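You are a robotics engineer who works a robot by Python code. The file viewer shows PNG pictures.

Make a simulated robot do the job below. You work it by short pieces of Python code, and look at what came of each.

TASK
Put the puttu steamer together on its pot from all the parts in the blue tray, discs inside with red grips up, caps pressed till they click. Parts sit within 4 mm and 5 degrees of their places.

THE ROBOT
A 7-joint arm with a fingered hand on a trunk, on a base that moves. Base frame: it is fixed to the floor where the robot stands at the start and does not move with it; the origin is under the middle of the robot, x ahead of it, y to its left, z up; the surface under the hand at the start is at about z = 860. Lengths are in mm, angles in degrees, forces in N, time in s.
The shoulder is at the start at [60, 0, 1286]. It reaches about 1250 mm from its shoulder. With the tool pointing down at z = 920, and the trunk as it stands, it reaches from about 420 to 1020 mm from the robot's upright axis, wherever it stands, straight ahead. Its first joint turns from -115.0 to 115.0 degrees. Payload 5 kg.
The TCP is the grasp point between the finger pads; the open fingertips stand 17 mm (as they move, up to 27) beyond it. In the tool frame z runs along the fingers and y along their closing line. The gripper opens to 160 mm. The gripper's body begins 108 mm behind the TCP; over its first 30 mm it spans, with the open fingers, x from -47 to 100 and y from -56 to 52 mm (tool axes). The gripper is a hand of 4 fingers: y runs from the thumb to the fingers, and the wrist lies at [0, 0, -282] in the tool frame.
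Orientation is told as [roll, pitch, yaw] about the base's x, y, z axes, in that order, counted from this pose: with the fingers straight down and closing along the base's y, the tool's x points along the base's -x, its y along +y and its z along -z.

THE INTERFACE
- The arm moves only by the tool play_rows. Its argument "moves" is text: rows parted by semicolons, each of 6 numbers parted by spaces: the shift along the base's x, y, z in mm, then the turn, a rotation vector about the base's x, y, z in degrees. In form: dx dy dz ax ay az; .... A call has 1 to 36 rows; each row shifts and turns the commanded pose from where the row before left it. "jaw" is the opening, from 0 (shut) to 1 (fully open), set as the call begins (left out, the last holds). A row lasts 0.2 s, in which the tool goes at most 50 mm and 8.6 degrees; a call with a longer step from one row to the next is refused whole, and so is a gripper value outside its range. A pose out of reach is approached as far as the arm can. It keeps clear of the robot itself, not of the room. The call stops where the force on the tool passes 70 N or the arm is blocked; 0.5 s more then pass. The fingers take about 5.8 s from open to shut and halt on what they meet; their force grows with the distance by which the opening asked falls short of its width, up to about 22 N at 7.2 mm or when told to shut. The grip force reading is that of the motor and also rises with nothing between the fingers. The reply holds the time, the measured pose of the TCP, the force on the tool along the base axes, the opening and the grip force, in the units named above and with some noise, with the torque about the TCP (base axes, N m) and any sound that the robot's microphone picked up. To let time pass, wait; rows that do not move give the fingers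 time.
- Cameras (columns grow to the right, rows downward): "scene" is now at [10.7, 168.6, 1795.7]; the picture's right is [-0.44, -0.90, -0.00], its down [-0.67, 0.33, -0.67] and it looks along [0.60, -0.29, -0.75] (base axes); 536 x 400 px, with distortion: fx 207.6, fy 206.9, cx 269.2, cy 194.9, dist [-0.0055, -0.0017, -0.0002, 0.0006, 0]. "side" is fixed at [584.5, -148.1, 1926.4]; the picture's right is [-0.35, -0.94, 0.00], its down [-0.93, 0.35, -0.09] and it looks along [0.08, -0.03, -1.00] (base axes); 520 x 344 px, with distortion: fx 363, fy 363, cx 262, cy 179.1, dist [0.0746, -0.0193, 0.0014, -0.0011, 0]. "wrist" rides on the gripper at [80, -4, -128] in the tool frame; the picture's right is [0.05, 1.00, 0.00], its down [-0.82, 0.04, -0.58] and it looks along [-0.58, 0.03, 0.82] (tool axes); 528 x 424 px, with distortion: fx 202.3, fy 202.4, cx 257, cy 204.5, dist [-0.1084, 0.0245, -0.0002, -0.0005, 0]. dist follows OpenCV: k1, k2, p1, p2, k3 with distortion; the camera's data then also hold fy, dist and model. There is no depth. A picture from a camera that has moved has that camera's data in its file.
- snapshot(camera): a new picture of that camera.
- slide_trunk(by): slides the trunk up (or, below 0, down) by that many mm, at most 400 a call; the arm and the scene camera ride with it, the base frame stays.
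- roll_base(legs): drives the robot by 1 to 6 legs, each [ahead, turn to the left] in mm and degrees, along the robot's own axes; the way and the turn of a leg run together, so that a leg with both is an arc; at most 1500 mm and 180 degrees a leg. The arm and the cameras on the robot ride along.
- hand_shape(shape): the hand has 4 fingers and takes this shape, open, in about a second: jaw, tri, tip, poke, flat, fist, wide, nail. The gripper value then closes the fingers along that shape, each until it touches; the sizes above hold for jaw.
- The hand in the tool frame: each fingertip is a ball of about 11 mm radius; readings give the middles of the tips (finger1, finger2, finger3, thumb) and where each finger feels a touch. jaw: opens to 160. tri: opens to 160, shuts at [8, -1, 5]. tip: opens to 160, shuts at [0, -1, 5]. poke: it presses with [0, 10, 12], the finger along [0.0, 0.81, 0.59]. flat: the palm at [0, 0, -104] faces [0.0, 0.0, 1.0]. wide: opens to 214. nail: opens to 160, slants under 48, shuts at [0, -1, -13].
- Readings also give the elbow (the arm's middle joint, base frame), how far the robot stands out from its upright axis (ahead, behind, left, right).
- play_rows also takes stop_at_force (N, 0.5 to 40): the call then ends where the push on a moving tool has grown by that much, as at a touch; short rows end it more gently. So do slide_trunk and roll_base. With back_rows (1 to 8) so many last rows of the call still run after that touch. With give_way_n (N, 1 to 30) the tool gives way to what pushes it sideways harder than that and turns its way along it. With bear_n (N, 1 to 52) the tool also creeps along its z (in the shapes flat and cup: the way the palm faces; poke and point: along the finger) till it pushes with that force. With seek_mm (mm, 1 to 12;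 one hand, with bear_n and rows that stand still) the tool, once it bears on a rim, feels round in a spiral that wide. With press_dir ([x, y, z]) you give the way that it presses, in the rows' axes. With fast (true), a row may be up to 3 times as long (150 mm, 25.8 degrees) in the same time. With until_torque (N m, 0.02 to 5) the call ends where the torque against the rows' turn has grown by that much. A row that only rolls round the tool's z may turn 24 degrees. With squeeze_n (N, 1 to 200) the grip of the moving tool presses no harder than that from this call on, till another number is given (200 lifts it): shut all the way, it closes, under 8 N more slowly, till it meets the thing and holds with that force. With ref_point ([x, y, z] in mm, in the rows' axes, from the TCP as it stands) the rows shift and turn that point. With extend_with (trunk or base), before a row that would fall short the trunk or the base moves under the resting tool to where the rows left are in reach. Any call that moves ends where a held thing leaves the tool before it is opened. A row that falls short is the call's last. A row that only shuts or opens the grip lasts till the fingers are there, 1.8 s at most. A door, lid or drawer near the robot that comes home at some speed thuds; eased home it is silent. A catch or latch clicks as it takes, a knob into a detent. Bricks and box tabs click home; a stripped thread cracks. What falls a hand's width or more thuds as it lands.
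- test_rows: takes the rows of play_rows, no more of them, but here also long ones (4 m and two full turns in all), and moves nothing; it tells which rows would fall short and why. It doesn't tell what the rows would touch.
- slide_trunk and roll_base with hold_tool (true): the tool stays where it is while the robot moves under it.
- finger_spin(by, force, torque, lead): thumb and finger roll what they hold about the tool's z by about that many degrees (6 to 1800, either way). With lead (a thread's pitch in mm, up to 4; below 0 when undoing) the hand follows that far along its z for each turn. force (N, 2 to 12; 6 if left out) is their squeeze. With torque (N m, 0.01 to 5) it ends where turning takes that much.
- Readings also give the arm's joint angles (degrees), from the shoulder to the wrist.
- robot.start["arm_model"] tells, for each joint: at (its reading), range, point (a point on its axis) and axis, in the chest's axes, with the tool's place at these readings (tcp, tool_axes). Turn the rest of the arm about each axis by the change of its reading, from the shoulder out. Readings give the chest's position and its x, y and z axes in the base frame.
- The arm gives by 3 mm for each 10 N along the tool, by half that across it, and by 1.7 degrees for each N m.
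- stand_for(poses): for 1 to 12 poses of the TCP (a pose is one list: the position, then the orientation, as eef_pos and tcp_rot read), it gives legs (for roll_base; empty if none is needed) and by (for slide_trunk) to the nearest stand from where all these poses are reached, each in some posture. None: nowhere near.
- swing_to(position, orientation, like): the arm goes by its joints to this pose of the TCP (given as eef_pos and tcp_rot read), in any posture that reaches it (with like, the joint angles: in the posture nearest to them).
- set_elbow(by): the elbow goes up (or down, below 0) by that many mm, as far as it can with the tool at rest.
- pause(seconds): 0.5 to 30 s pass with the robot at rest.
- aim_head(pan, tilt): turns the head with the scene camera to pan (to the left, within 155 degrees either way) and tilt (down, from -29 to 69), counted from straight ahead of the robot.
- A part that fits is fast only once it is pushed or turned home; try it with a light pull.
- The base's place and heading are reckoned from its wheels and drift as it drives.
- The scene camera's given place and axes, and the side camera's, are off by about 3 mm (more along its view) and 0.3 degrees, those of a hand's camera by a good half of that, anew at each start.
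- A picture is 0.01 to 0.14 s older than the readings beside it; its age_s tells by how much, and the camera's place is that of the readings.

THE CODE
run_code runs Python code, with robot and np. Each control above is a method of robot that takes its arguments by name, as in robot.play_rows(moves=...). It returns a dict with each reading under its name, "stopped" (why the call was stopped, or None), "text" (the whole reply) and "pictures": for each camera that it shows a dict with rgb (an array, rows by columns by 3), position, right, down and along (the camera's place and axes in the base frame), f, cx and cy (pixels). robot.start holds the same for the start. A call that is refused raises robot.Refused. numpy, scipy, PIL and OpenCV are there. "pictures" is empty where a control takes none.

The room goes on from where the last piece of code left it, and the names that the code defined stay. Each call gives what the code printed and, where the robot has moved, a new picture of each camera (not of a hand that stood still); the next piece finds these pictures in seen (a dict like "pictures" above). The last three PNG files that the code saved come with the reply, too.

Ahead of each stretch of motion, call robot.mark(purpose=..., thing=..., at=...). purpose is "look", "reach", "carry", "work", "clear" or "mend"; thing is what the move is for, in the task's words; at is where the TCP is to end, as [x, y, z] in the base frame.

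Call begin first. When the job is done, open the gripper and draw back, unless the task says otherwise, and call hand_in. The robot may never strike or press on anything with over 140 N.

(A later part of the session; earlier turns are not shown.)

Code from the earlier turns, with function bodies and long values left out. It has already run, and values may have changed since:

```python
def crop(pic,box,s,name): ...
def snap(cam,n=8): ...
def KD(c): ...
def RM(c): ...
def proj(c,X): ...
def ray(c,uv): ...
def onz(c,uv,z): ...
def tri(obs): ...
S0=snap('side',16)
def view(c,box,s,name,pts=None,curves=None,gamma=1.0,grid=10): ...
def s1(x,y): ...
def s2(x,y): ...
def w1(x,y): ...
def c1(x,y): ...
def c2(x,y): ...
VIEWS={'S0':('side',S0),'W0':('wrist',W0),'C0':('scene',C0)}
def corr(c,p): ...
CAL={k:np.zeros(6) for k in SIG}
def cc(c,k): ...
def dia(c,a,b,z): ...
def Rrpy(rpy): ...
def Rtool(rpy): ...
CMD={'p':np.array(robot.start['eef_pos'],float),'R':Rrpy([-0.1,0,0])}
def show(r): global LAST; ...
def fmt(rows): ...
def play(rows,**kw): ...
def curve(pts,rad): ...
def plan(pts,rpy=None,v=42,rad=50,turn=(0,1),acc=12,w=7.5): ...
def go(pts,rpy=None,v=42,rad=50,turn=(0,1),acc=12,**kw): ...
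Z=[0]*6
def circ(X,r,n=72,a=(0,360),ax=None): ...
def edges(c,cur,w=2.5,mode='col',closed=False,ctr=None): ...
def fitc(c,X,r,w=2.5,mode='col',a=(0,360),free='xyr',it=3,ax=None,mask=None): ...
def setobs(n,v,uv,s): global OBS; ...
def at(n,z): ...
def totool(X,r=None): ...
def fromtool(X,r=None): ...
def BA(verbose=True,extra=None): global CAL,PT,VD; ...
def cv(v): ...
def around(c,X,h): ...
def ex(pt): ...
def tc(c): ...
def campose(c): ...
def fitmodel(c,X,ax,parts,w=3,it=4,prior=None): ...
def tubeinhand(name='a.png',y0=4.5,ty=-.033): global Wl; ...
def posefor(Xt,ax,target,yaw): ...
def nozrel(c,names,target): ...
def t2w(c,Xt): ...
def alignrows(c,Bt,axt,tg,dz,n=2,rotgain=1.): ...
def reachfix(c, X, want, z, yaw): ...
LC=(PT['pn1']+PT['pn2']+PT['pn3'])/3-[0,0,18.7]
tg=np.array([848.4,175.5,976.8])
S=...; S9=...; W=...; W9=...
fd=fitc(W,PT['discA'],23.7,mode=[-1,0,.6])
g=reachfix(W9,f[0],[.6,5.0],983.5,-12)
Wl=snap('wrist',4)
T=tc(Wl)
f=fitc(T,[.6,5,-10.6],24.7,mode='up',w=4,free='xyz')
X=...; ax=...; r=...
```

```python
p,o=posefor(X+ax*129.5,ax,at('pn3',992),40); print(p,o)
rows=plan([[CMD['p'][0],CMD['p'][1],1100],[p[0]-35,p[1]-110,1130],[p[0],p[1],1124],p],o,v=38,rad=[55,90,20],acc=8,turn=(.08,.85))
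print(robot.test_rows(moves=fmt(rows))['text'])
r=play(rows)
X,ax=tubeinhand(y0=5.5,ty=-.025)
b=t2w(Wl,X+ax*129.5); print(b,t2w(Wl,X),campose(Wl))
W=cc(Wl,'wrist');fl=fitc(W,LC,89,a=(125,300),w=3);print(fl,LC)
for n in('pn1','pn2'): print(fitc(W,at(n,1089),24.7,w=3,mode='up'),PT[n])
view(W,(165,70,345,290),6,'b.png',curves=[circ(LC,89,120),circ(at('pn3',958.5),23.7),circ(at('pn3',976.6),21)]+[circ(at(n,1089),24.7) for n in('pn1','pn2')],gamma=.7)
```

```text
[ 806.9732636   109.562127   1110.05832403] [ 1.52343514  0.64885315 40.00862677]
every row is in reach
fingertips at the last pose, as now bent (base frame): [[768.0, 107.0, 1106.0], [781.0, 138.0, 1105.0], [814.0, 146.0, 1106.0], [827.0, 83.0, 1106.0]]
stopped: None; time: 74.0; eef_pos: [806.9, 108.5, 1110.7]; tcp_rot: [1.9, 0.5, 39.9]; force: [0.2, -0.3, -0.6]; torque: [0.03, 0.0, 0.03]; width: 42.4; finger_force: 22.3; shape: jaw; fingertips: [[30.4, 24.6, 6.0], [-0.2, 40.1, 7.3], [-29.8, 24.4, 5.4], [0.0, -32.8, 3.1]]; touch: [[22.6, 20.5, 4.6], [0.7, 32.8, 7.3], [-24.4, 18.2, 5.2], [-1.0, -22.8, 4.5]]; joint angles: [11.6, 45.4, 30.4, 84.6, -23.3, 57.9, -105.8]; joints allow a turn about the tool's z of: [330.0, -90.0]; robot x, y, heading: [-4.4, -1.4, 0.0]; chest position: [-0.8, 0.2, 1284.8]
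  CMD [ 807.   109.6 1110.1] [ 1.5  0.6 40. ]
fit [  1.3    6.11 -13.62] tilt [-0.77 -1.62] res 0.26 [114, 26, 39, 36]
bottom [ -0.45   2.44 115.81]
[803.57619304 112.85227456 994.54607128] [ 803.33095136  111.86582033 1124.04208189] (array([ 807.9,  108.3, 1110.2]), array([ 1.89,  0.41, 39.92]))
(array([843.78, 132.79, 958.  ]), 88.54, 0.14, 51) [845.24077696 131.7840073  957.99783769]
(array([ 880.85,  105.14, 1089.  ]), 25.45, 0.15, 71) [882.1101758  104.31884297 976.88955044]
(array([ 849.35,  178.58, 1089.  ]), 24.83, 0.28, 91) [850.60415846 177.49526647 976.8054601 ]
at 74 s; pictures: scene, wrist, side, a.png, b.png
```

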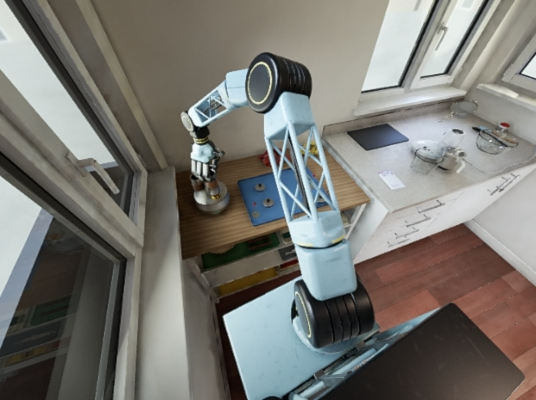

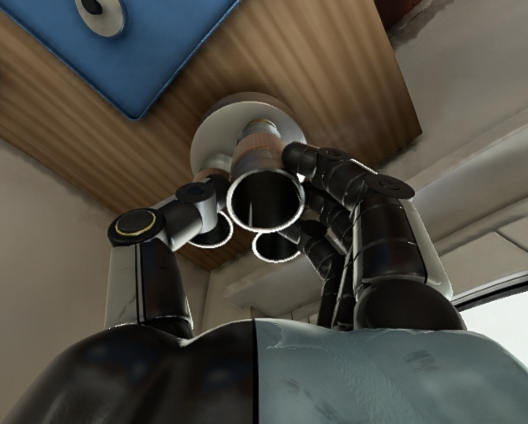

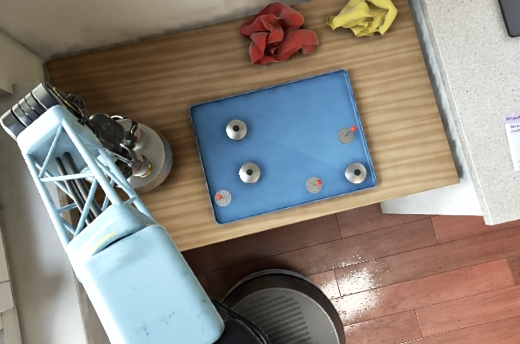

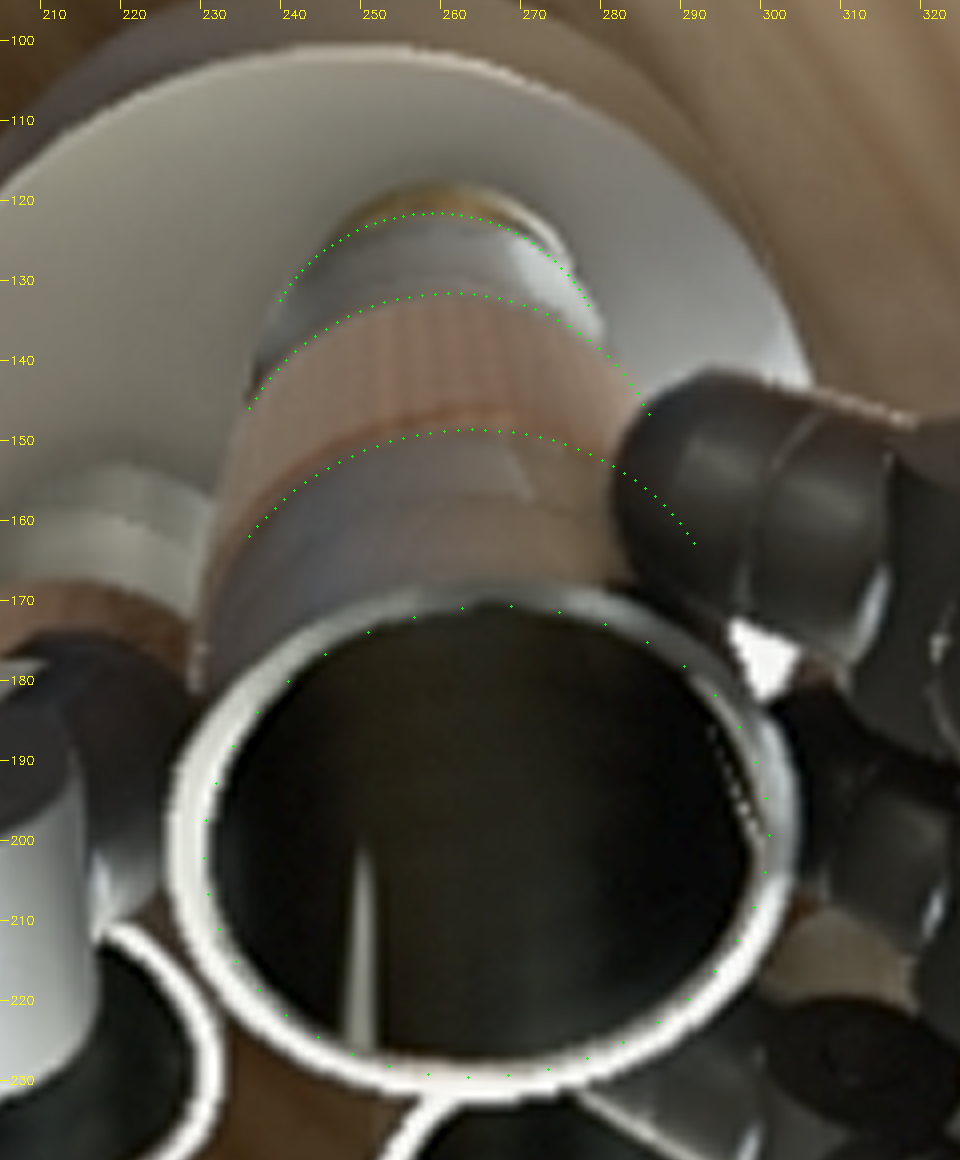

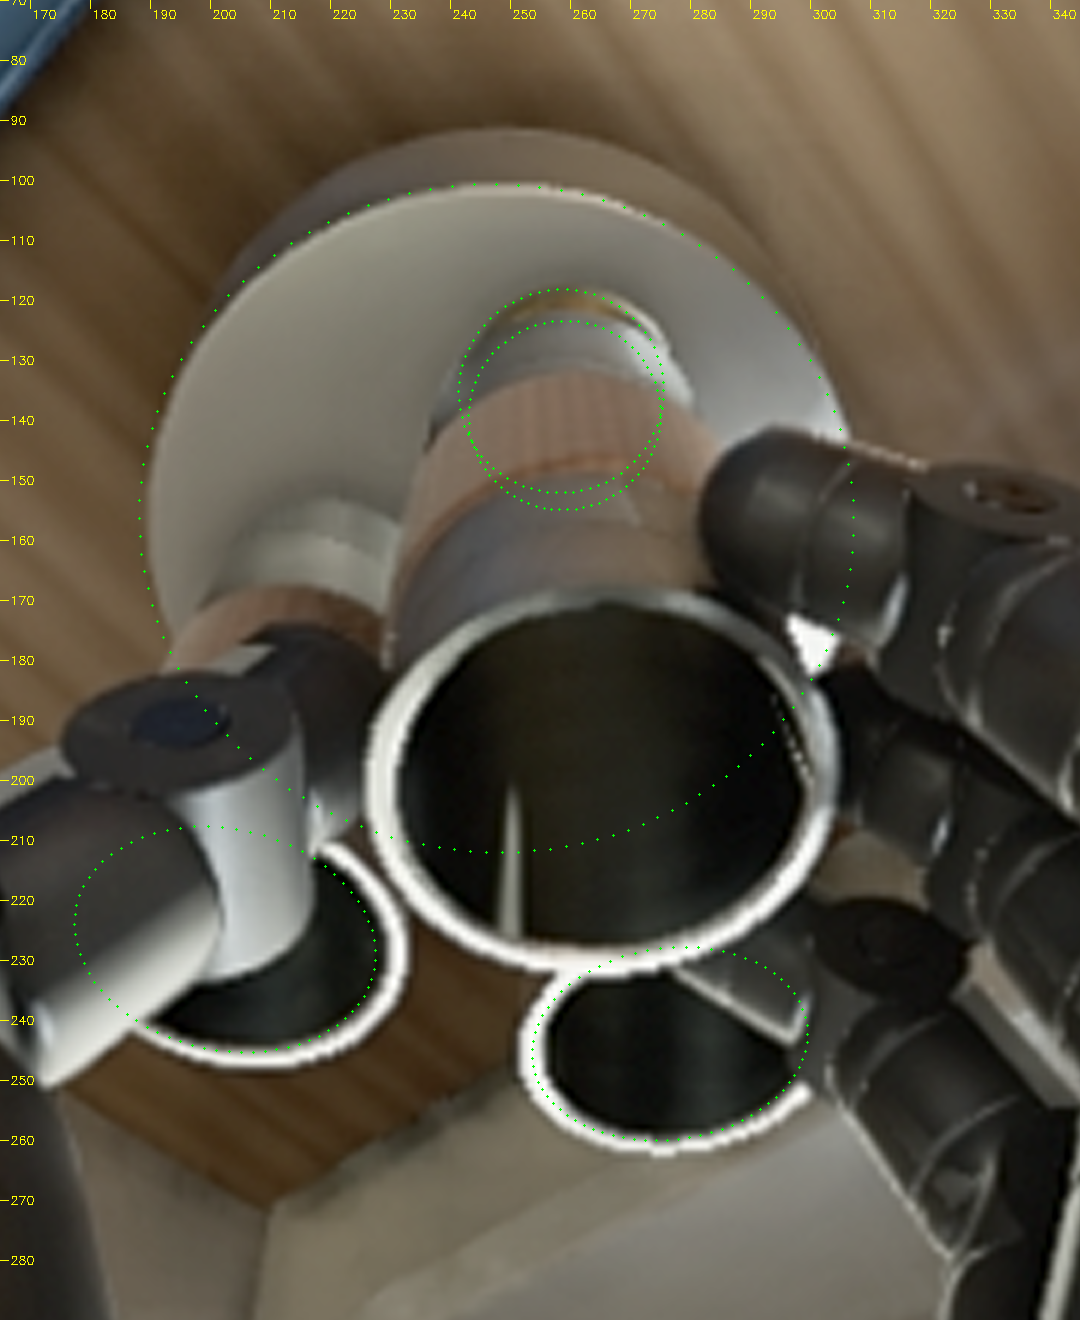

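```python
tg=np.array([801.7,114.6,976.8])
r=play(alignrows(Wl,np.array([-.86,2.45,118.2]),ax,tg,-10.5,3,rotgain=.5)+[[0,0,-2.5,0,0,0]]*7+[[0,0,-1.2,0,0,0]]*9,stop_at_force=5)
```

```text
align [ -2.01   1.88 -10.5 ] [-0.22  0.05  0.  ]
stopped: stopped in row 17: the force on the tool changed by as much as was asked; the commanded pose now lies on the row's line, as far along as the tool got; time: 78.0; eef_pos: [805.6, 108.5, 1077.5]; tcp_rot: [1.7, 0.9, 39.9]; force: [-0.8, -0.2, 1.0]; torque: [-0.04, -0.09, -0.01]; width: 42.4; finger_force: 21.7; shape: jaw; fingertips: [[30.4, 24.6, 6.0], [0.4, 39.7, 6.7], [-29.8, 24.4, 5.4], [-0.3, -32.4, 4.7]]; touch: [[23.5, 21.1, 4.9], [1.2, 32.3, 6.0], [-24.1, 18.1, 4.4], [-1.3, -23.4, 4.5]]; joint angles: [10.8, 47.2, 29.3, 85.5, -24.5, 55.4, -104.7]; joints allow a turn about the tool's z of: [330.0, -90.0]; robot x, y, heading: [-4.4, -1.4, 0.0]; chest position: [-1.1, 0.2, 1284.8]; stopped in row 17: the force on the tool changed by as much as was asked; the commanded pose now lies on the row's line, as far along as the tool got
  CMD [ 805.6  108.5 1077.5] [ 1.4  0.8 40. ]
at 78 s; pictures: scene, wrist, side
```

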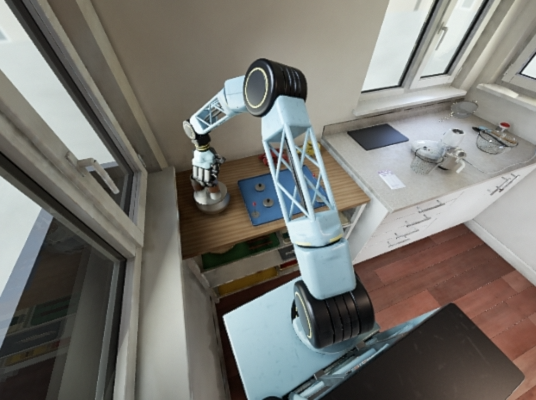

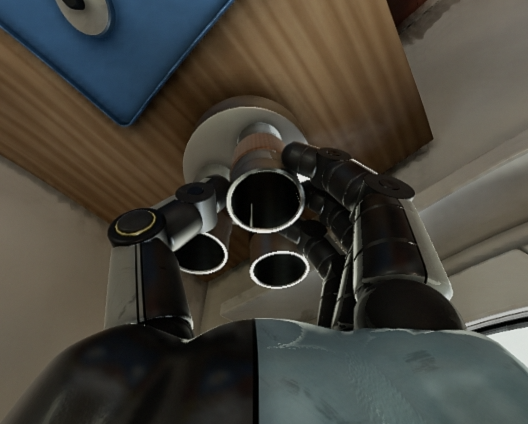

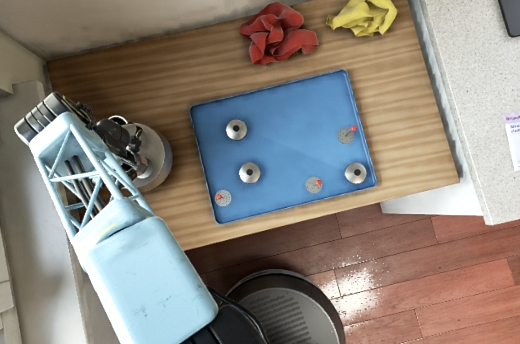

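```python
robot.mark(purpose='clear',thing='third steamer tube',at=[800,100,1145])
r=play([Z],jaw=0.5)
if r['width']>76:
    r=go([CMD['p']+[0,0,42],[798,99,1145]],v=25,acc=8,rad=12)
    Wl=snap('wrist',6);W=cc(Wl,'wrist')
    for n in('pn1','pn2','pn3'): print(fitc(W,at(n,1089),24.7,w=3,mode='up'),PT[n])
    robot.mark(purpose='reach',thing='red grip of the first disc',at=[658,-51,967])
    r=robot.hand_shape(shape='tip');show(r)
```

```text
stopped: None; time: 79.9; eef_pos: [805.6, 108.5, 1077.1]; tcp_rot: [1.7, 0.9, 39.9]; force: [0.9, -0.1, -0.3]; mean force: [0.04, -0.3, 0.68]; torque: [-0.02, -0.01, -0.01]; width: 80.2; finger_force: 0.0; shape: jaw; fingertips: [[29.6, 50.1, 5.5], [-0.2, 53.9, 6.2], [-29.1, 49.9, 6.1], [0.3, -51.3, 4.0]]; joint angles: [10.8, 47.3, 29.3, 85.5, -24.5, 55.4, -104.7]; joints allow a turn about the tool's z of: [330.0, -90.0]; robot x, y, heading: [-4.4, -1.4, 0.0]; chest position: [-1.0, 0.2, 1284.8]
  CMD [ 805.6  108.5 1077.5] [ 1.4  0.8 40. ]
stopped: None; time: 81.6; eef_pos: [798.2, 99.2, 1145.0]; tcp_rot: [1.7, 0.9, 39.9]; force: [0.0, -0.9, -0.2]; torque: [0.01, 0.02, 0.01]; width: 79.2; finger_force: 0.1; shape: jaw; fingertips: [[29.6, 50.1, 5.5], [0.1, 50.7, 5.5], [-29.1, 49.9, 6.1], [0.3, -51.3, 4.0]]; joint angles: [12.8, 42.4, 31.1, 85.3, -22.3, 60.2, -106.7]; joints allow a turn about the tool's z of: [330.0, -90.0]; robot x, y, heading: [-4.4, -1.4, 0.0]; chest position: [-0.9, 0.1, 1284.8]
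  CMD [ 798.   99. 1145.] [ 1.4  0.8 40. ]
(array([ 881.86,  104.34, 1089.  ]), 24.92, 0.14, 99) [882.1101758  104.31884297 976.88955044]
(array([ 850.49,  177.65, 1089.  ]), 24.94, 0.22, 120) [850.60415846 177.49526647 976.8054601 ]
(array([ 802.57,  113.86, 1089.  ]), 25.03, 0.12, 120) [803.00799661 113.53791248 976.39850254]
stopped: None; time: 82.5; eef_pos: [798.0, 99.4, 1144.9]; tcp_rot: [1.7, 0.9, 39.9]; force: [-0.6, -0.1, -0.2]; torque: [-0.01, 0.01, 0.01]; width: 159.0; finger_force: 0.0; shape: tip; fingertips: [[30.0, 116.8, -8.9], [0.1, 89.3, 6.3], [-30.3, 116.6, -8.8], [-0.3, -89.5, 4.8]]; joint angles: [12.8, 42.4, 31.1, 85.2, -22.3, 60.3, -106.6]; robot x, y, heading: [-4.4, -1.4, 0.0]; chest position: [-1.1, 0.2, 1284.8]
  CMD [ 798.   99. 1145.] [ 1.4  0.8 40. ]
at 83 s; pictures: scene, wrist, side
```

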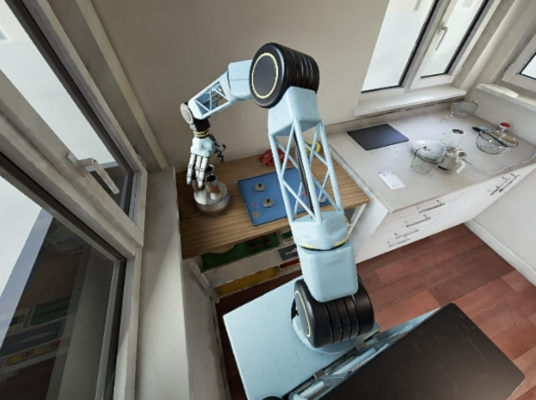

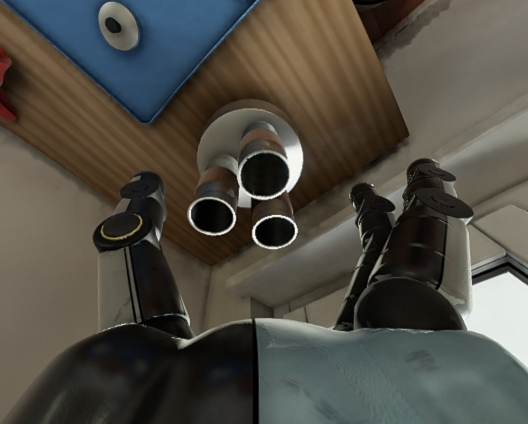

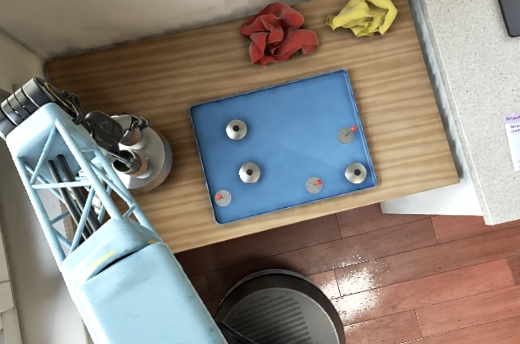

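```python
VIEWS['W10']=('wrist',Wl);VIEWS['S9']=('side',S9)
for i in (1,2,3):
    f=fitc(W,at('pn%d'%i,1089),24.7,w=3,mode='up'); setobs('top%d'%i,'W10',proj(W,f[0])[0],.2); PT['top%d'%i]=f[0]
    if i<3: f=fitc(S,at('pn%d'%i,1089),24.4,w=2,mode='up'); setobs('top%d'%i,'S9',proj(S,f[0])[0],.15)
ex2=ex
def ex(pt):
    r=ex2(pt)
    for i in (1,2,3): r+=list((pt['top%d'%i][:2]-pt['pn%d'%i][:2])/.6)+[((pt['top%d'%i][2]-pt['pn%d'%i][2])-111.5)/1.]
    return r
BA(extra=ex,verbose=False);print(CAL);print({k:PT[k].round(1) for k in PT if k[:3] in('top','dis','gri','kno')})
YAW=-35;Rt=Rtool([0,0,YAW])
g=PT['gripC']
rows=plan([[g[0],g[1],1140],[g[0],g[1],995]],YAW,v=22,rad=70,acc=8,turn=(0,.7));print(len(rows))
r=play(rows,jaw=0.22)
GRIP=[(0,5.8,[-1,1,0],(0,360))]
def seedisc(name,X0):
    global Wl
    Wl=snap('wrist',6);W=cc(Wl,'wrist');f=fitc(W,X0,23.7,mode=[-1,0,.6],w=4);print(f,np.round(X0,1),campose(Wl))
    view(W,(215,100,305,205),9,name,curves=[circ(f[0],23.7),circ(np.r_[f[0][:2],967],6.4,30),circ(np.r_[f[0][:2],952],6.5,30)])
    return f
f=seedisc('a.png',PT['discC'])
```

```text
{'side': array([ 1.67035491,  1.2005476 , -1.08005866,  0.24086285,  0.20158617,
        0.13648943]), 'scene': array([-1.83497152,  0.83059107, -2.17619476,  0.23587781,  0.27968853,
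       -0.21210054]), 'wrist': array([-1.01838764e+00, -1.22303064e+00, -2.13047688e+00,  2.30769602e-02,
        1.03837243e-03, -4.45681052e-02])}
{'discA': array([ 705.2, -452.9,  867.4]), 'discB': array([ 601.8, -313.1,  867.4]), 'discC': array([658.2, -50.6, 867.4]), 'gripA': array([ 705.2, -452.8,  967.4]), 'gripB': array([ 601.7, -313.1,  967.3]), 'gripC': array([658.2, -50.6, 967.4]), 'knobA': array([ 591.6, -436.9,  898.3]), 'knobB': array([ 831.8, -157.1,  898.3]), 'knobC': array([ 698.8, -149.5,  898.4]), 'top1': array([ 882. ,  104.3, 1088.5]), 'top2': array([ 850.5,  177.6, 1088.6]), 'top3': array([ 802.7,  113.9, 1088.2])}
18
stopped: None; time: 86.6; eef_pos: [657.8, -51.1, 994.9]; tcp_rot: [0.1, 0.1, -35.0]; force: [-0.3, -0.7, -1.2]; torque: [0.01, -0.02, 0.0]; width: 36.8; finger_force: 0.2; shape: tip; fingertips: [[29.6, 125.6, -15.7], [0.1, 27.9, 5.6], [-30.4, 124.2, -14.4], [-0.5, -30.9, 3.5]]; joint angles: [13.1, 37.6, 10.1, 113.6, -12.1, 29.6, -49.5]; joints allow a turn about the tool's z of: [290.0, -170.0]; robot x, y, heading: [-4.4, -1.4, 0.0]; chest position: [-1.3, 0.2, 1284.8]
  CMD [658.2 -50.6 995. ] [  0.   0. -35.]
(array([658.07, -50.99, 867.4 ]), 23.82, 0.12, 119) [658.2 -50.6 867.4] (array([657.8, -50.3, 995.4]), array([  0.23,   0.06, -35.06]))
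at 87 s; pictures: scene, wrist, side, a.png
```

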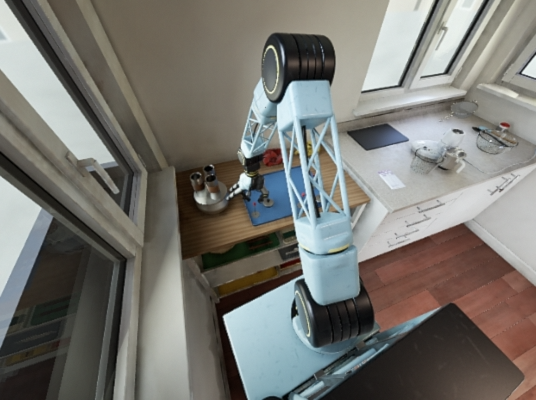

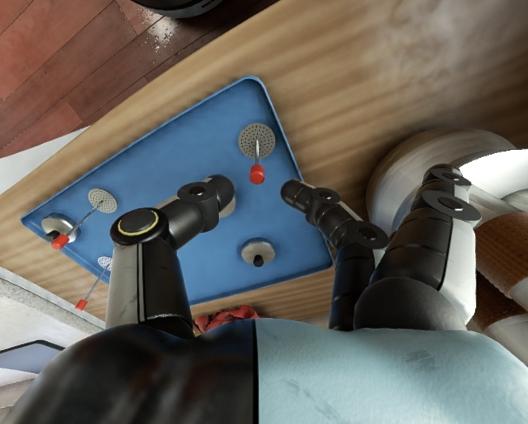

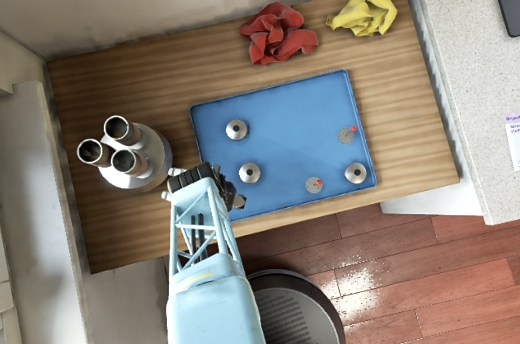

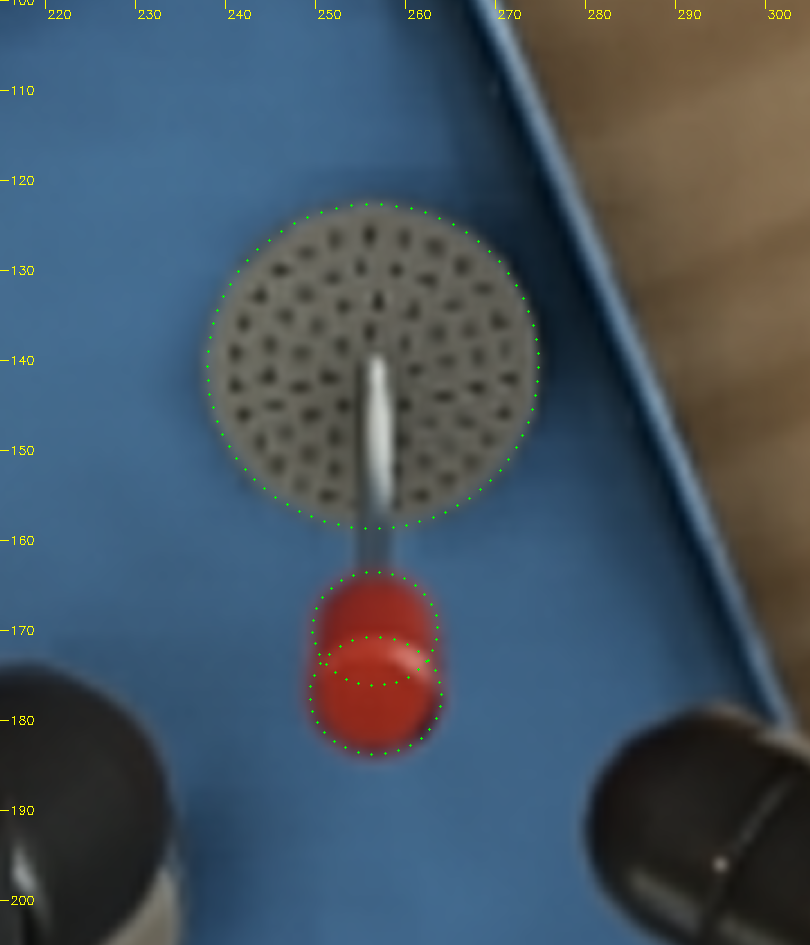

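```python
def griptool(c,z):
    T=tc(c); img=c['rgbf']; m=(img[...,0]>1.8*img[...,1]+10)&(img[...,0]>1.8*img[...,2]+10); m[:165]=0;m[225:]=0;m[:,:235]=0;m[:,280:]=0
    ys,xs=np.nonzero(m); return onz(T,(xs.mean(),ys.mean()),z).round(2),len(xs)
def pickdisc(f,thing,at_):
    global Wl,r
    g=reachfix(Wl,f[0],[0,-.7],966.3,YAW);print(g)
    r=go([g+[0,0,18],g],v=14,acc=7,rad=8)
    Wl=snap('wrist',4);gt=griptool(Wl,6.7);print('grip',gt,'disc',fitc(tc(Wl),[0,-1,99],23.7,mode=[-1,0,.6],w=4))
    if abs(gt[0][0])<1.6 and abs(gt[0][1]+.7)<2:
        r=play([Z],jaw=0,squeeze_n=9)
        robot.mark(purpose='carry',thing=thing,at=at_)
        r=go([CMD['p']+[0,0,45]],v=20,acc=6)
        Wl=snap('wrist',6);gt=griptool(Wl,6.7);fd=fitc(tc(Wl),[0,-1,99],23.7,mode=[-1,0,.6],w=6,it=5);print('grip',gt,'disc',fd)
        view(tc(Wl),(215,110,305,225),8,'a.png',curves=[circ(fd[0],fd[1])],pts=[gt[0]])
        return gt[0],fd[0]
res=pickdisc(f,'first disc into the left tube',[850,178,1105])
```

```text
[658.91004756 -50.72709409 966.3       ]
stopped: None; time: 87.8; eef_pos: [658.1, -50.5, 964.7]; tcp_rot: [0.2, 0.0, -35.0]; force: [-0.1, -0.1, 0.8]; torque: [-0.02, 0.05, 0.01]; width: 36.8; finger_force: 0.0; shape: tip; fingertips: [[29.6, 125.6, -15.7], [0.1, 27.9, 5.6], [-30.4, 124.2, -14.4], [-0.5, -30.9, 3.5]]; joint angles: [12.3, 40.4, 9.2, 113.3, -12.8, 27.0, -48.8]; joints allow a turn about the tool's z of: [290.0, -170.0]; robot x, y, heading: [-4.4, -1.4, 0.0]; chest position: [-0.8, 0.2, 1284.8]
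  CMD [658.9 -50.7 966.3] [  0.   0. -35.]
grip (array([ 0.07, -1.  ,  6.7 ]), 283) disc (array([ 0.12, -1.39, 99.  ]), 23.76, 0.12, 119)
stopped: None; time: 89.9; eef_pos: [657.7, -50.6, 964.8]; tcp_rot: [0.2, 0.0, -35.0]; force: [0.2, 0.5, -0.1]; mean force: [0.09, 0.24, 0.16]; torque: [-0.02, 0.0, 0.03]; width: 11.4; finger_force: 8.5; shape: tip; fingertips: [[29.7, 112.6, -6.1], [0.3, 13.5, 5.9], [-29.8, 112.6, -5.1], [-0.4, -17.7, 3.1]]; touch: [None, [-0.1, 5.8, 4.8], None, [0.5, -6.8, 3.8]]; joint angles: [12.3, 40.4, 9.2, 113.4, -12.8, 27.0, -48.8]; joints allow a turn about the tool's z of: [290.0, -170.0]; robot x, y, heading: [-4.4, -1.4, 0.0]; chest position: [-1.0, 0.1, 1284.8]
  CMD [658.9 -50.7 966.3] [  0.   0. -35.]
stopped: None; time: 91.3; eef_pos: [658.4, -49.3, 1011.6]; tcp_rot: [0.2, 0.0, -35.0]; force: [0.2, 1.1, -0.2]; torque: [0.02, 0.02, -0.01]; width: 11.6; finger_force: 9.0; shape: tip; fingertips: [[30.1, 96.1, 3.8], [0.3, 13.5, 5.9], [-30.3, 94.7, 4.9], [-0.4, -17.7, 3.1]]; touch: [None, [0.7, 5.9, 5.1], None, [1.2, -5.7, 4.7]]; joint angles: [13.4, 36.1, 10.7, 113.5, -11.8, 31.2, -49.7]; joints allow a turn about the tool's z of: [290.0, -170.0]; robot x, y, heading: [-4.4, -1.4, 0.0]; chest position: [-1.0, 0.1, 1284.8]
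  CMD [ 658.9  -50.7 1011.3] [  0.   0. -35.]
grip (array([-0.85, -0.27,  6.7 ]), 308) disc (array([-0.47, -3.42, 99.  ]), 23.93, 0.12, 119)
at 91 s; pictures: scene, wrist, side, a.png
```

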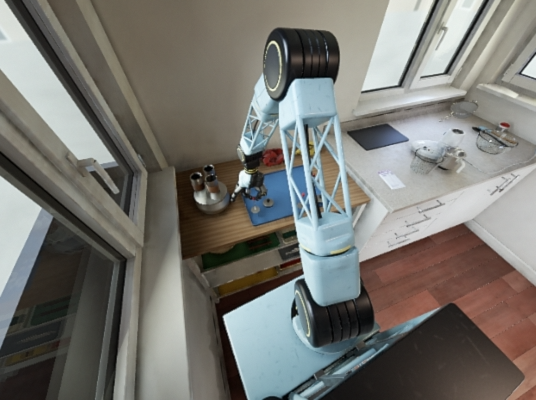

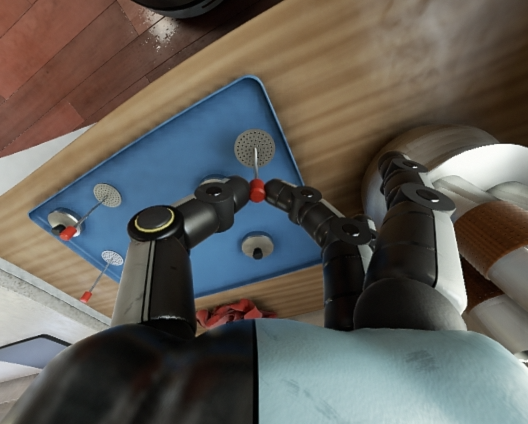

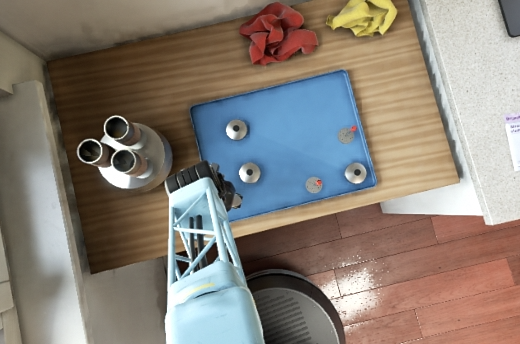

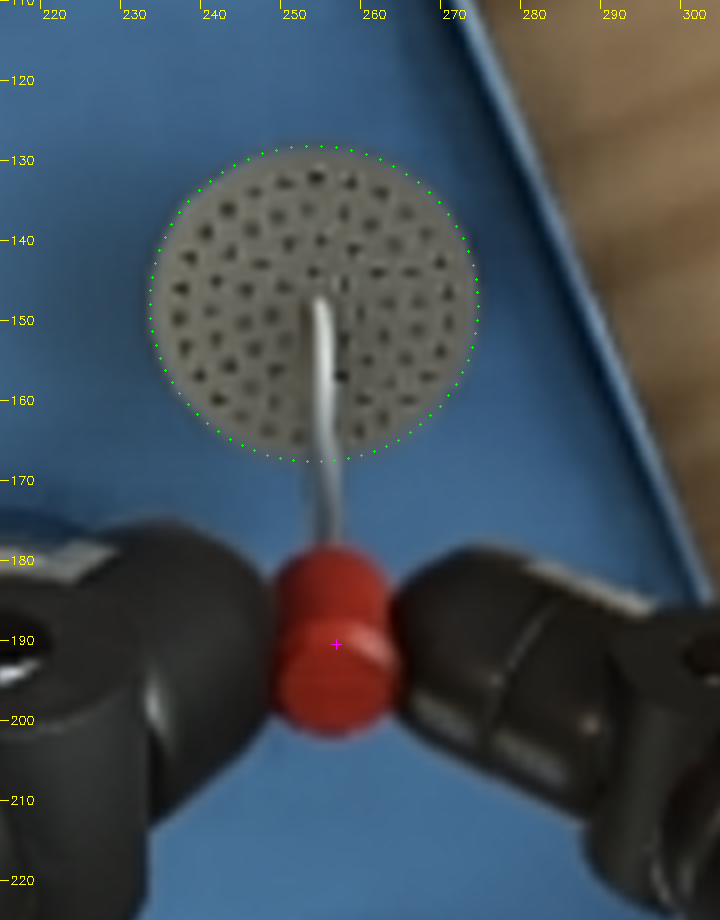

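```python
def carrydisc(res,top,via):
    global Wl,r
    gt,fd=res; ax=(fd-gt)/np.linalg.norm(fd-gt)
    p,o=posefor(fd,ax,PT[top]+[0,0,24],YAW);print(p,o)
    pts,rad=via(p)
    r=go(pts+[p],o,v=36,rad=rad,acc=8)
    Wl=snap('wrist',6);T=tc(Wl);W=cc(Wl,'wrist')
    view(W,(190,100,320,230),8,'a.png',curves=[circ(PT['top%d'%i],27.3) for i in(1,2,3)]+[circ(t2w(Wl,fd),23.8)],gamma=.8)
carrydisc(res,'top2',lambda p:([[CMD['p'][0],CMD['p'][1],1240],[p[0],p[1],1236]],[125,40]))
```

```text
[ 849.79750401  178.1306735  1211.6765546 ] [  1.9546228   -0.2357487  -35.00402163]
stopped: None; time: 95.4; eef_pos: [848.9, 178.6, 1210.6]; tcp_rot: [2.0, -0.2, -35.1]; force: [-0.5, 0.1, -0.3]; torque: [-0.03, 0.02, 0.01]; width: 11.6; finger_force: 8.9; shape: tip; fingertips: [[29.7, 95.4, 3.9], [0.3, 13.5, 5.9], [-30.3, 94.7, 4.9], [-0.4, -17.7, 3.1]]; touch: [None, [-0.1, 4.9, 5.6], None, [1.2, -6.7, 4.5]]; joint angles: [-3.0, 41.8, 15.9, 72.4, -10.3, 65.4, -35.9]; joints allow a turn about the tool's z of: [240.0, -160.0]; robot x, y, heading: [-4.4, -1.4, 0.0]; chest position: [-1.0, 0.2, 1284.8]
  CMD [ 849.8  178.1 1211.7] [  2.   -0.2 -35. ]
at 95 s; pictures: scene, wrist, side, a.png
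```

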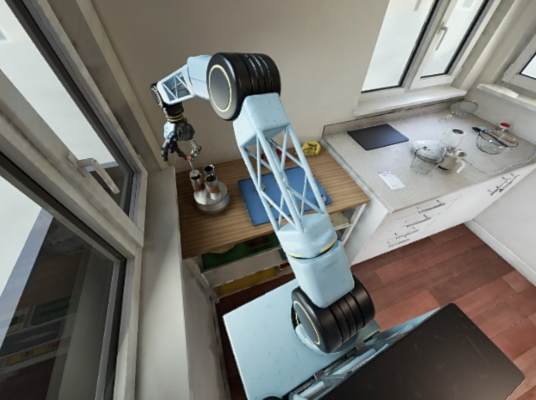

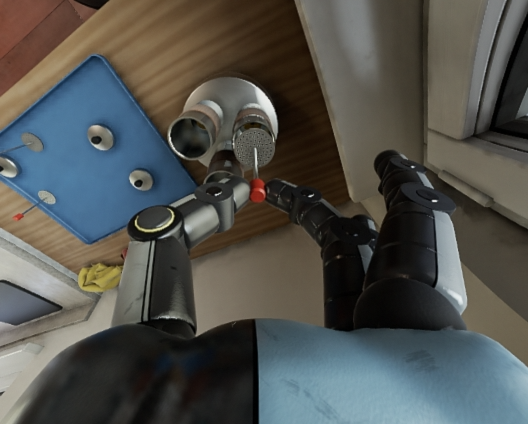

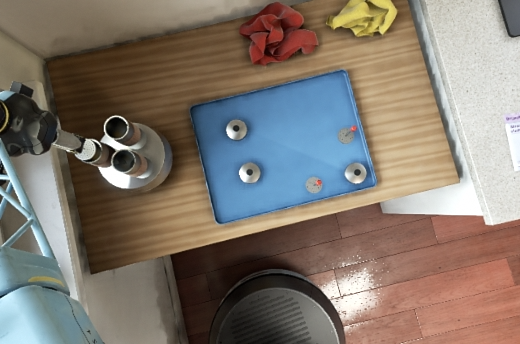

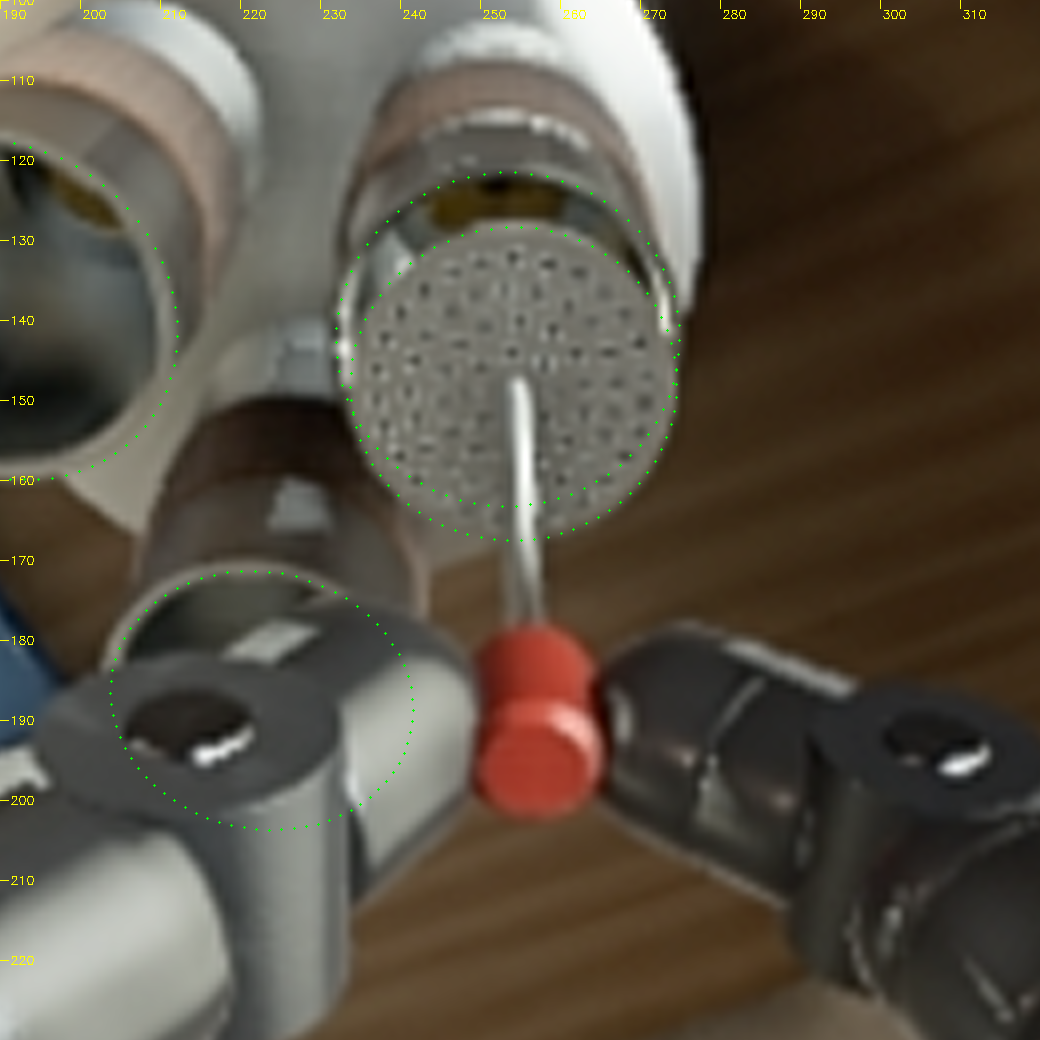

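```python
T=tc(Wl);W=cc(Wl,'wrist')
f3=fitc(W,PT['top3'],24.8,mode='up',w=2.5);print(f3,f3[0]-PT['top3'])
f2=fitc(W,PT['top2'],24.8,mode='up',w=2,a=(145-70,145+70),free='xy');print(f2,f2[0]-PT['top2'])
fd=fitc(T,res[1],23.8,mode='dn',w=1.5,a=[(-50,50),(110,250)]);print(fd,t2w(Wl,fd[0]),t2w(Wl,res[1]),t2w(Wl,res[0]))
S=cc(S0,'side')
for z in (880,890,900):
    print(z,fitc(S,at('tubeB',z),16.5,mode='up',w=1.5),PT['tubeB'].round(1))
view(S,(198,150,228,182),25,'a.png',curves=[circ(at('tubeC',z),16.5,40) for z in(865,900)],gamma=.5)
view(W,(160,105,225,165),14,'b.png',curves=[circ(np.r_[f3[0][:2],z],16.5,40) for z in(977,1000)]+[circ(np.r_[f3[0][:2],977],4.9,20)],gamma=.6)
```

```text
(array([ 800.98,  114.28, 1088.21]), 24.91, 0.23, 120) [-1.69467943e+00  4.17989842e-01  1.07933048e-03]
(array([ 847.71,  178.07, 1088.62]), 24.8, 0.21, 45) [-2.78263984e+00  4.76582704e-01 -2.80486558e-04]
(array([ 0.1 , -3.93, 99.  ]), 24.24, 0.13, 73) [ 848.39957355  178.67827612 1113.06882784] [ 849.15891765  178.7672866  1113.09059193] [ 848.92771326  178.63988631 1205.44473214]
880 (array([ 616.22, -171.73,  880.  ]), 16.72, 0.28, 120) [ 615.9 -171.1  993.8]
890 (array([ 615.9 , -171.52,  890.  ]), 16.56, 0.28, 120) [ 615.9 -171.1  993.8]
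900 (array([ 615.57, -171.32,  900.  ]), 16.41, 0.28, 120) [ 615.9 -171.1  993.8]
at 95 s; pictures: a.png, b.png
```

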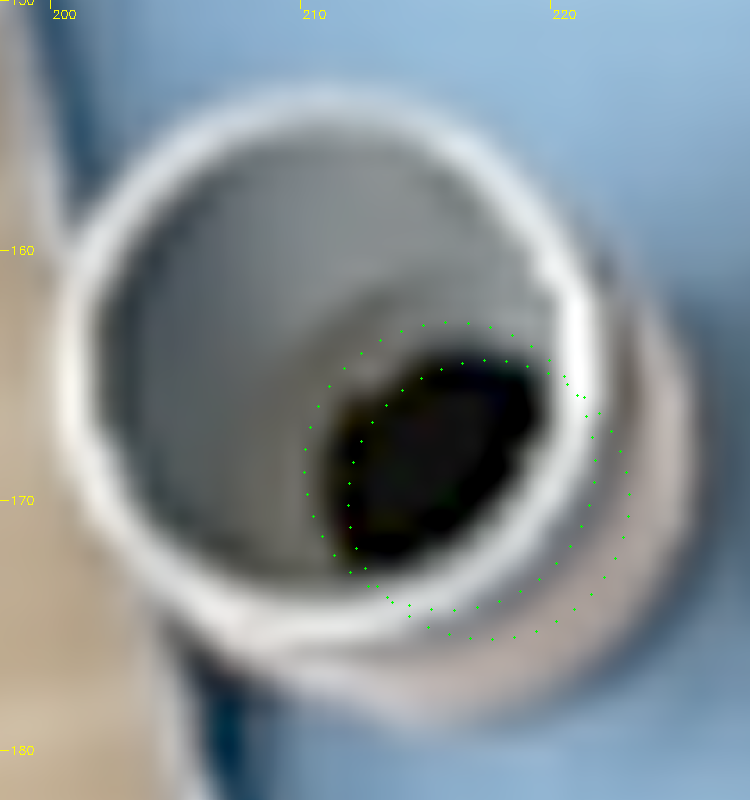

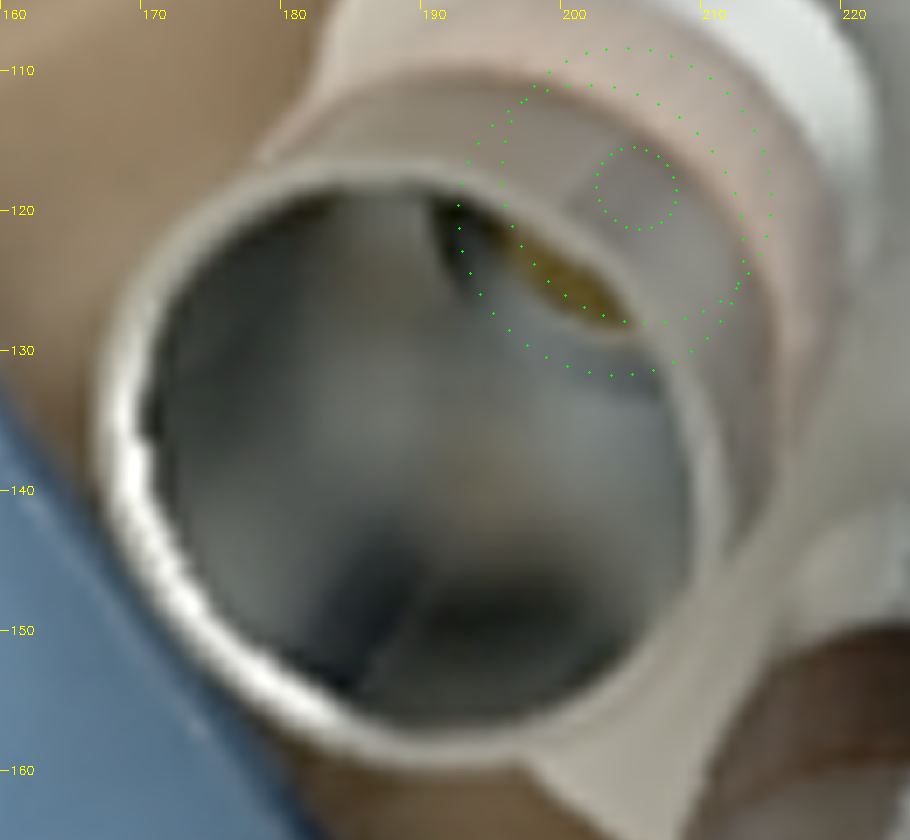

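```python
r=go([CMD['p']+[-.5,-.6,-17]],v=8,acc=5)
def checkdisc(top,others):
    global Wl,T,W
    Wl=snap('wrist',8);T=tc(Wl);W=cc(Wl,'wrist');a0=YAW+180
    for n in others:
        f3=fitc(W,PT[n],24.8,mode='up',w=2.5);print(n,f3,'-> target',(PT[top]+f3[0]-PT[n]).round(2))
    fd=fitc(T,res[1],23.8,mode='dn',w=1.5,a=[(-50,50),(120,240)]);print('disc',fd,t2w(Wl,fd[0]).round(2),'unshifted',t2w(Wl,res[1]).round(2))
    view(W,(222,115,288,178),16,'a.png',curves=[circ(PT[top],27.3),circ(t2w(Wl,res[1]),23.8)],gamma=.8)
checkdisc('top2',['top3'])
```

```text
stopped: None; time: 96.7; eef_pos: [847.9, 178.1, 1194.8]; tcp_rot: [2.2, -0.2, -35.0]; force: [-0.5, 0.4, -0.3]; torque: [0.02, 0.0, 0.0]; width: 11.6; finger_force: 9.0; shape: tip; fingertips: [[29.7, 95.4, 3.9], [0.3, 13.5, 5.9], [-30.3, 94.7, 4.9], [-0.4, -17.7, 3.1]]; touch: [None, [0.0, 5.0, 5.2], None, [0.8, -7.1, 4.0]]; joint angles: [-3.0, 42.3, 15.8, 73.5, -10.5, 63.7, -35.8]; joints allow a turn about the tool's z of: [240.0, -160.0]; robot x, y, heading: [-4.4, -1.4, 0.0]; chest position: [-1.0, 0.3, 1284.8]
  CMD [ 849.3  177.5 1194.7] [  2.   -0.2 -35. ]
top3 (array([ 802.8 ,  113.4 , 1088.21]), 24.8, 0.21, 120) -> target [ 850.62  177.13 1088.62]
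disc (array([-1.00e-02, -3.32e+00,  9.90e+01]), 24.03, 0.22, 64) [ 849.89  177.61 1095.71] unshifted [ 850.21  177.26 1095.71]
at 97 s; pictures: scene, wrist, side, a.png
```

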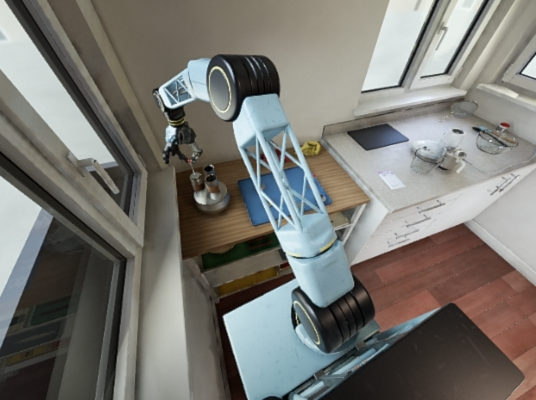

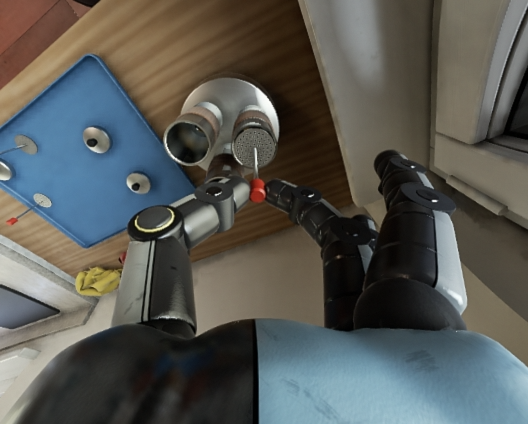

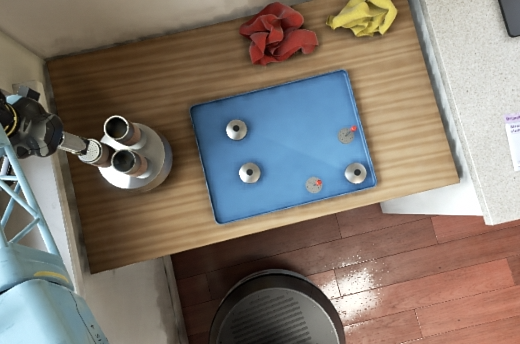

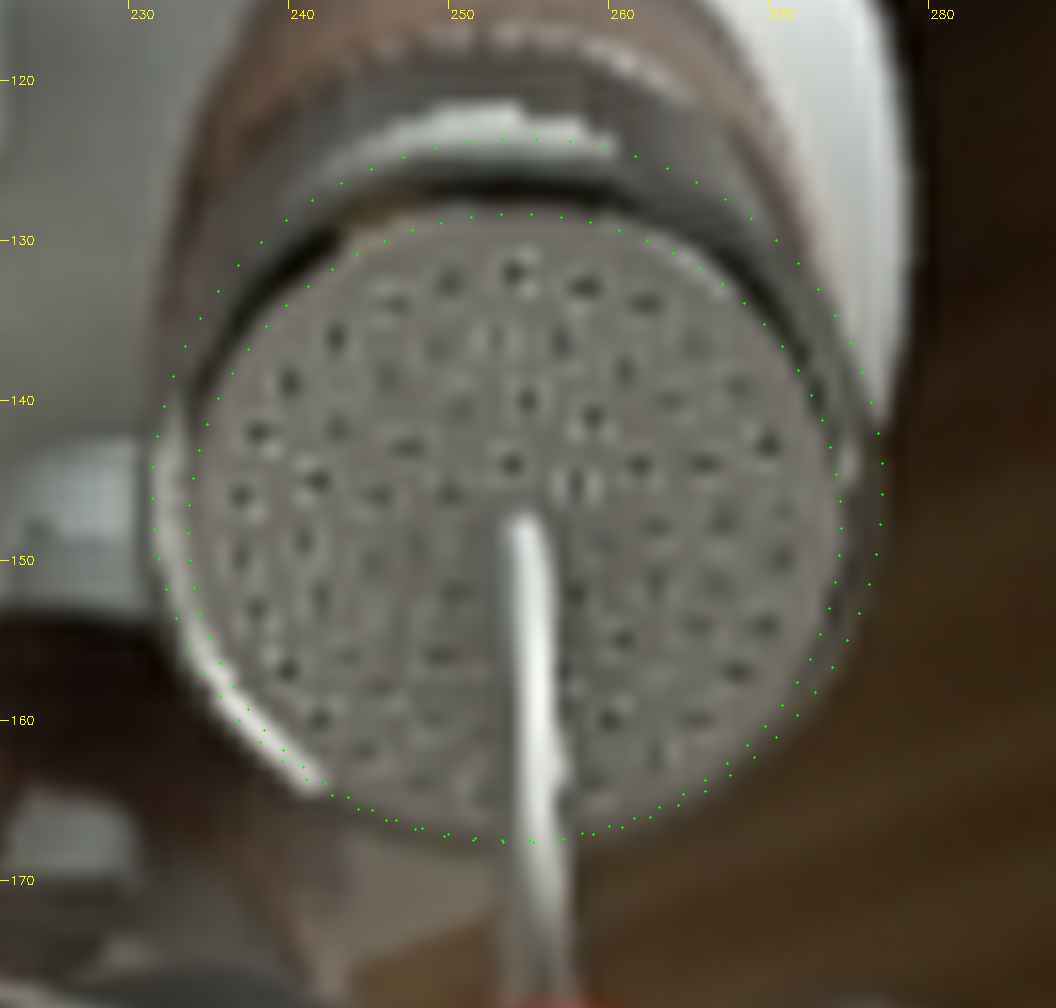

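```python
def insertdisc(dx=0,dy=0,zend=1103):
    global r
    n=CMD['p'][2]-12-6-zend; k=int(np.ceil(n/5))
    r=play([[dx/2,dy/2,-2,0,0,0]]*2+[[0,0,-2,0,0,0]]*4+[[0,0,-n/k,0,0,0]]*k+[[0,0,-2,0,0,0]]*3,stop_at_force=2.5)
insertdisc()
```

```text
stopped: None; time: 101.9; eef_pos: [847.9, 177.9, 1102.9]; tcp_rot: [2.2, -0.2, -35.0]; force: [0.0, 0.1, -0.9]; torque: [-0.01, -0.02, 0.0]; width: 11.6; finger_force: 8.8; shape: tip; fingertips: [[29.7, 95.4, 3.9], [0.3, 13.5, 5.9], [-30.3, 94.7, 4.9], [-0.4, -17.7, 3.1]]; touch: [None, [0.6, 5.0, 5.7], None, [1.3, -7.4, 3.5]]; joint angles: [-3.5, 47.0, 14.7, 77.0, -11.6, 55.6, -35.1]; joints allow a turn about the tool's z of: [240.0, -160.0]; robot x, y, heading: [-4.4, -1.4, 0.0]; chest position: [-1.0, 0.3, 1284.8]
  CMD [ 849.3  177.5 1103. ] [  2.   -0.2 -35. ]
at 102 s; pictures: scene, wrist, side
```

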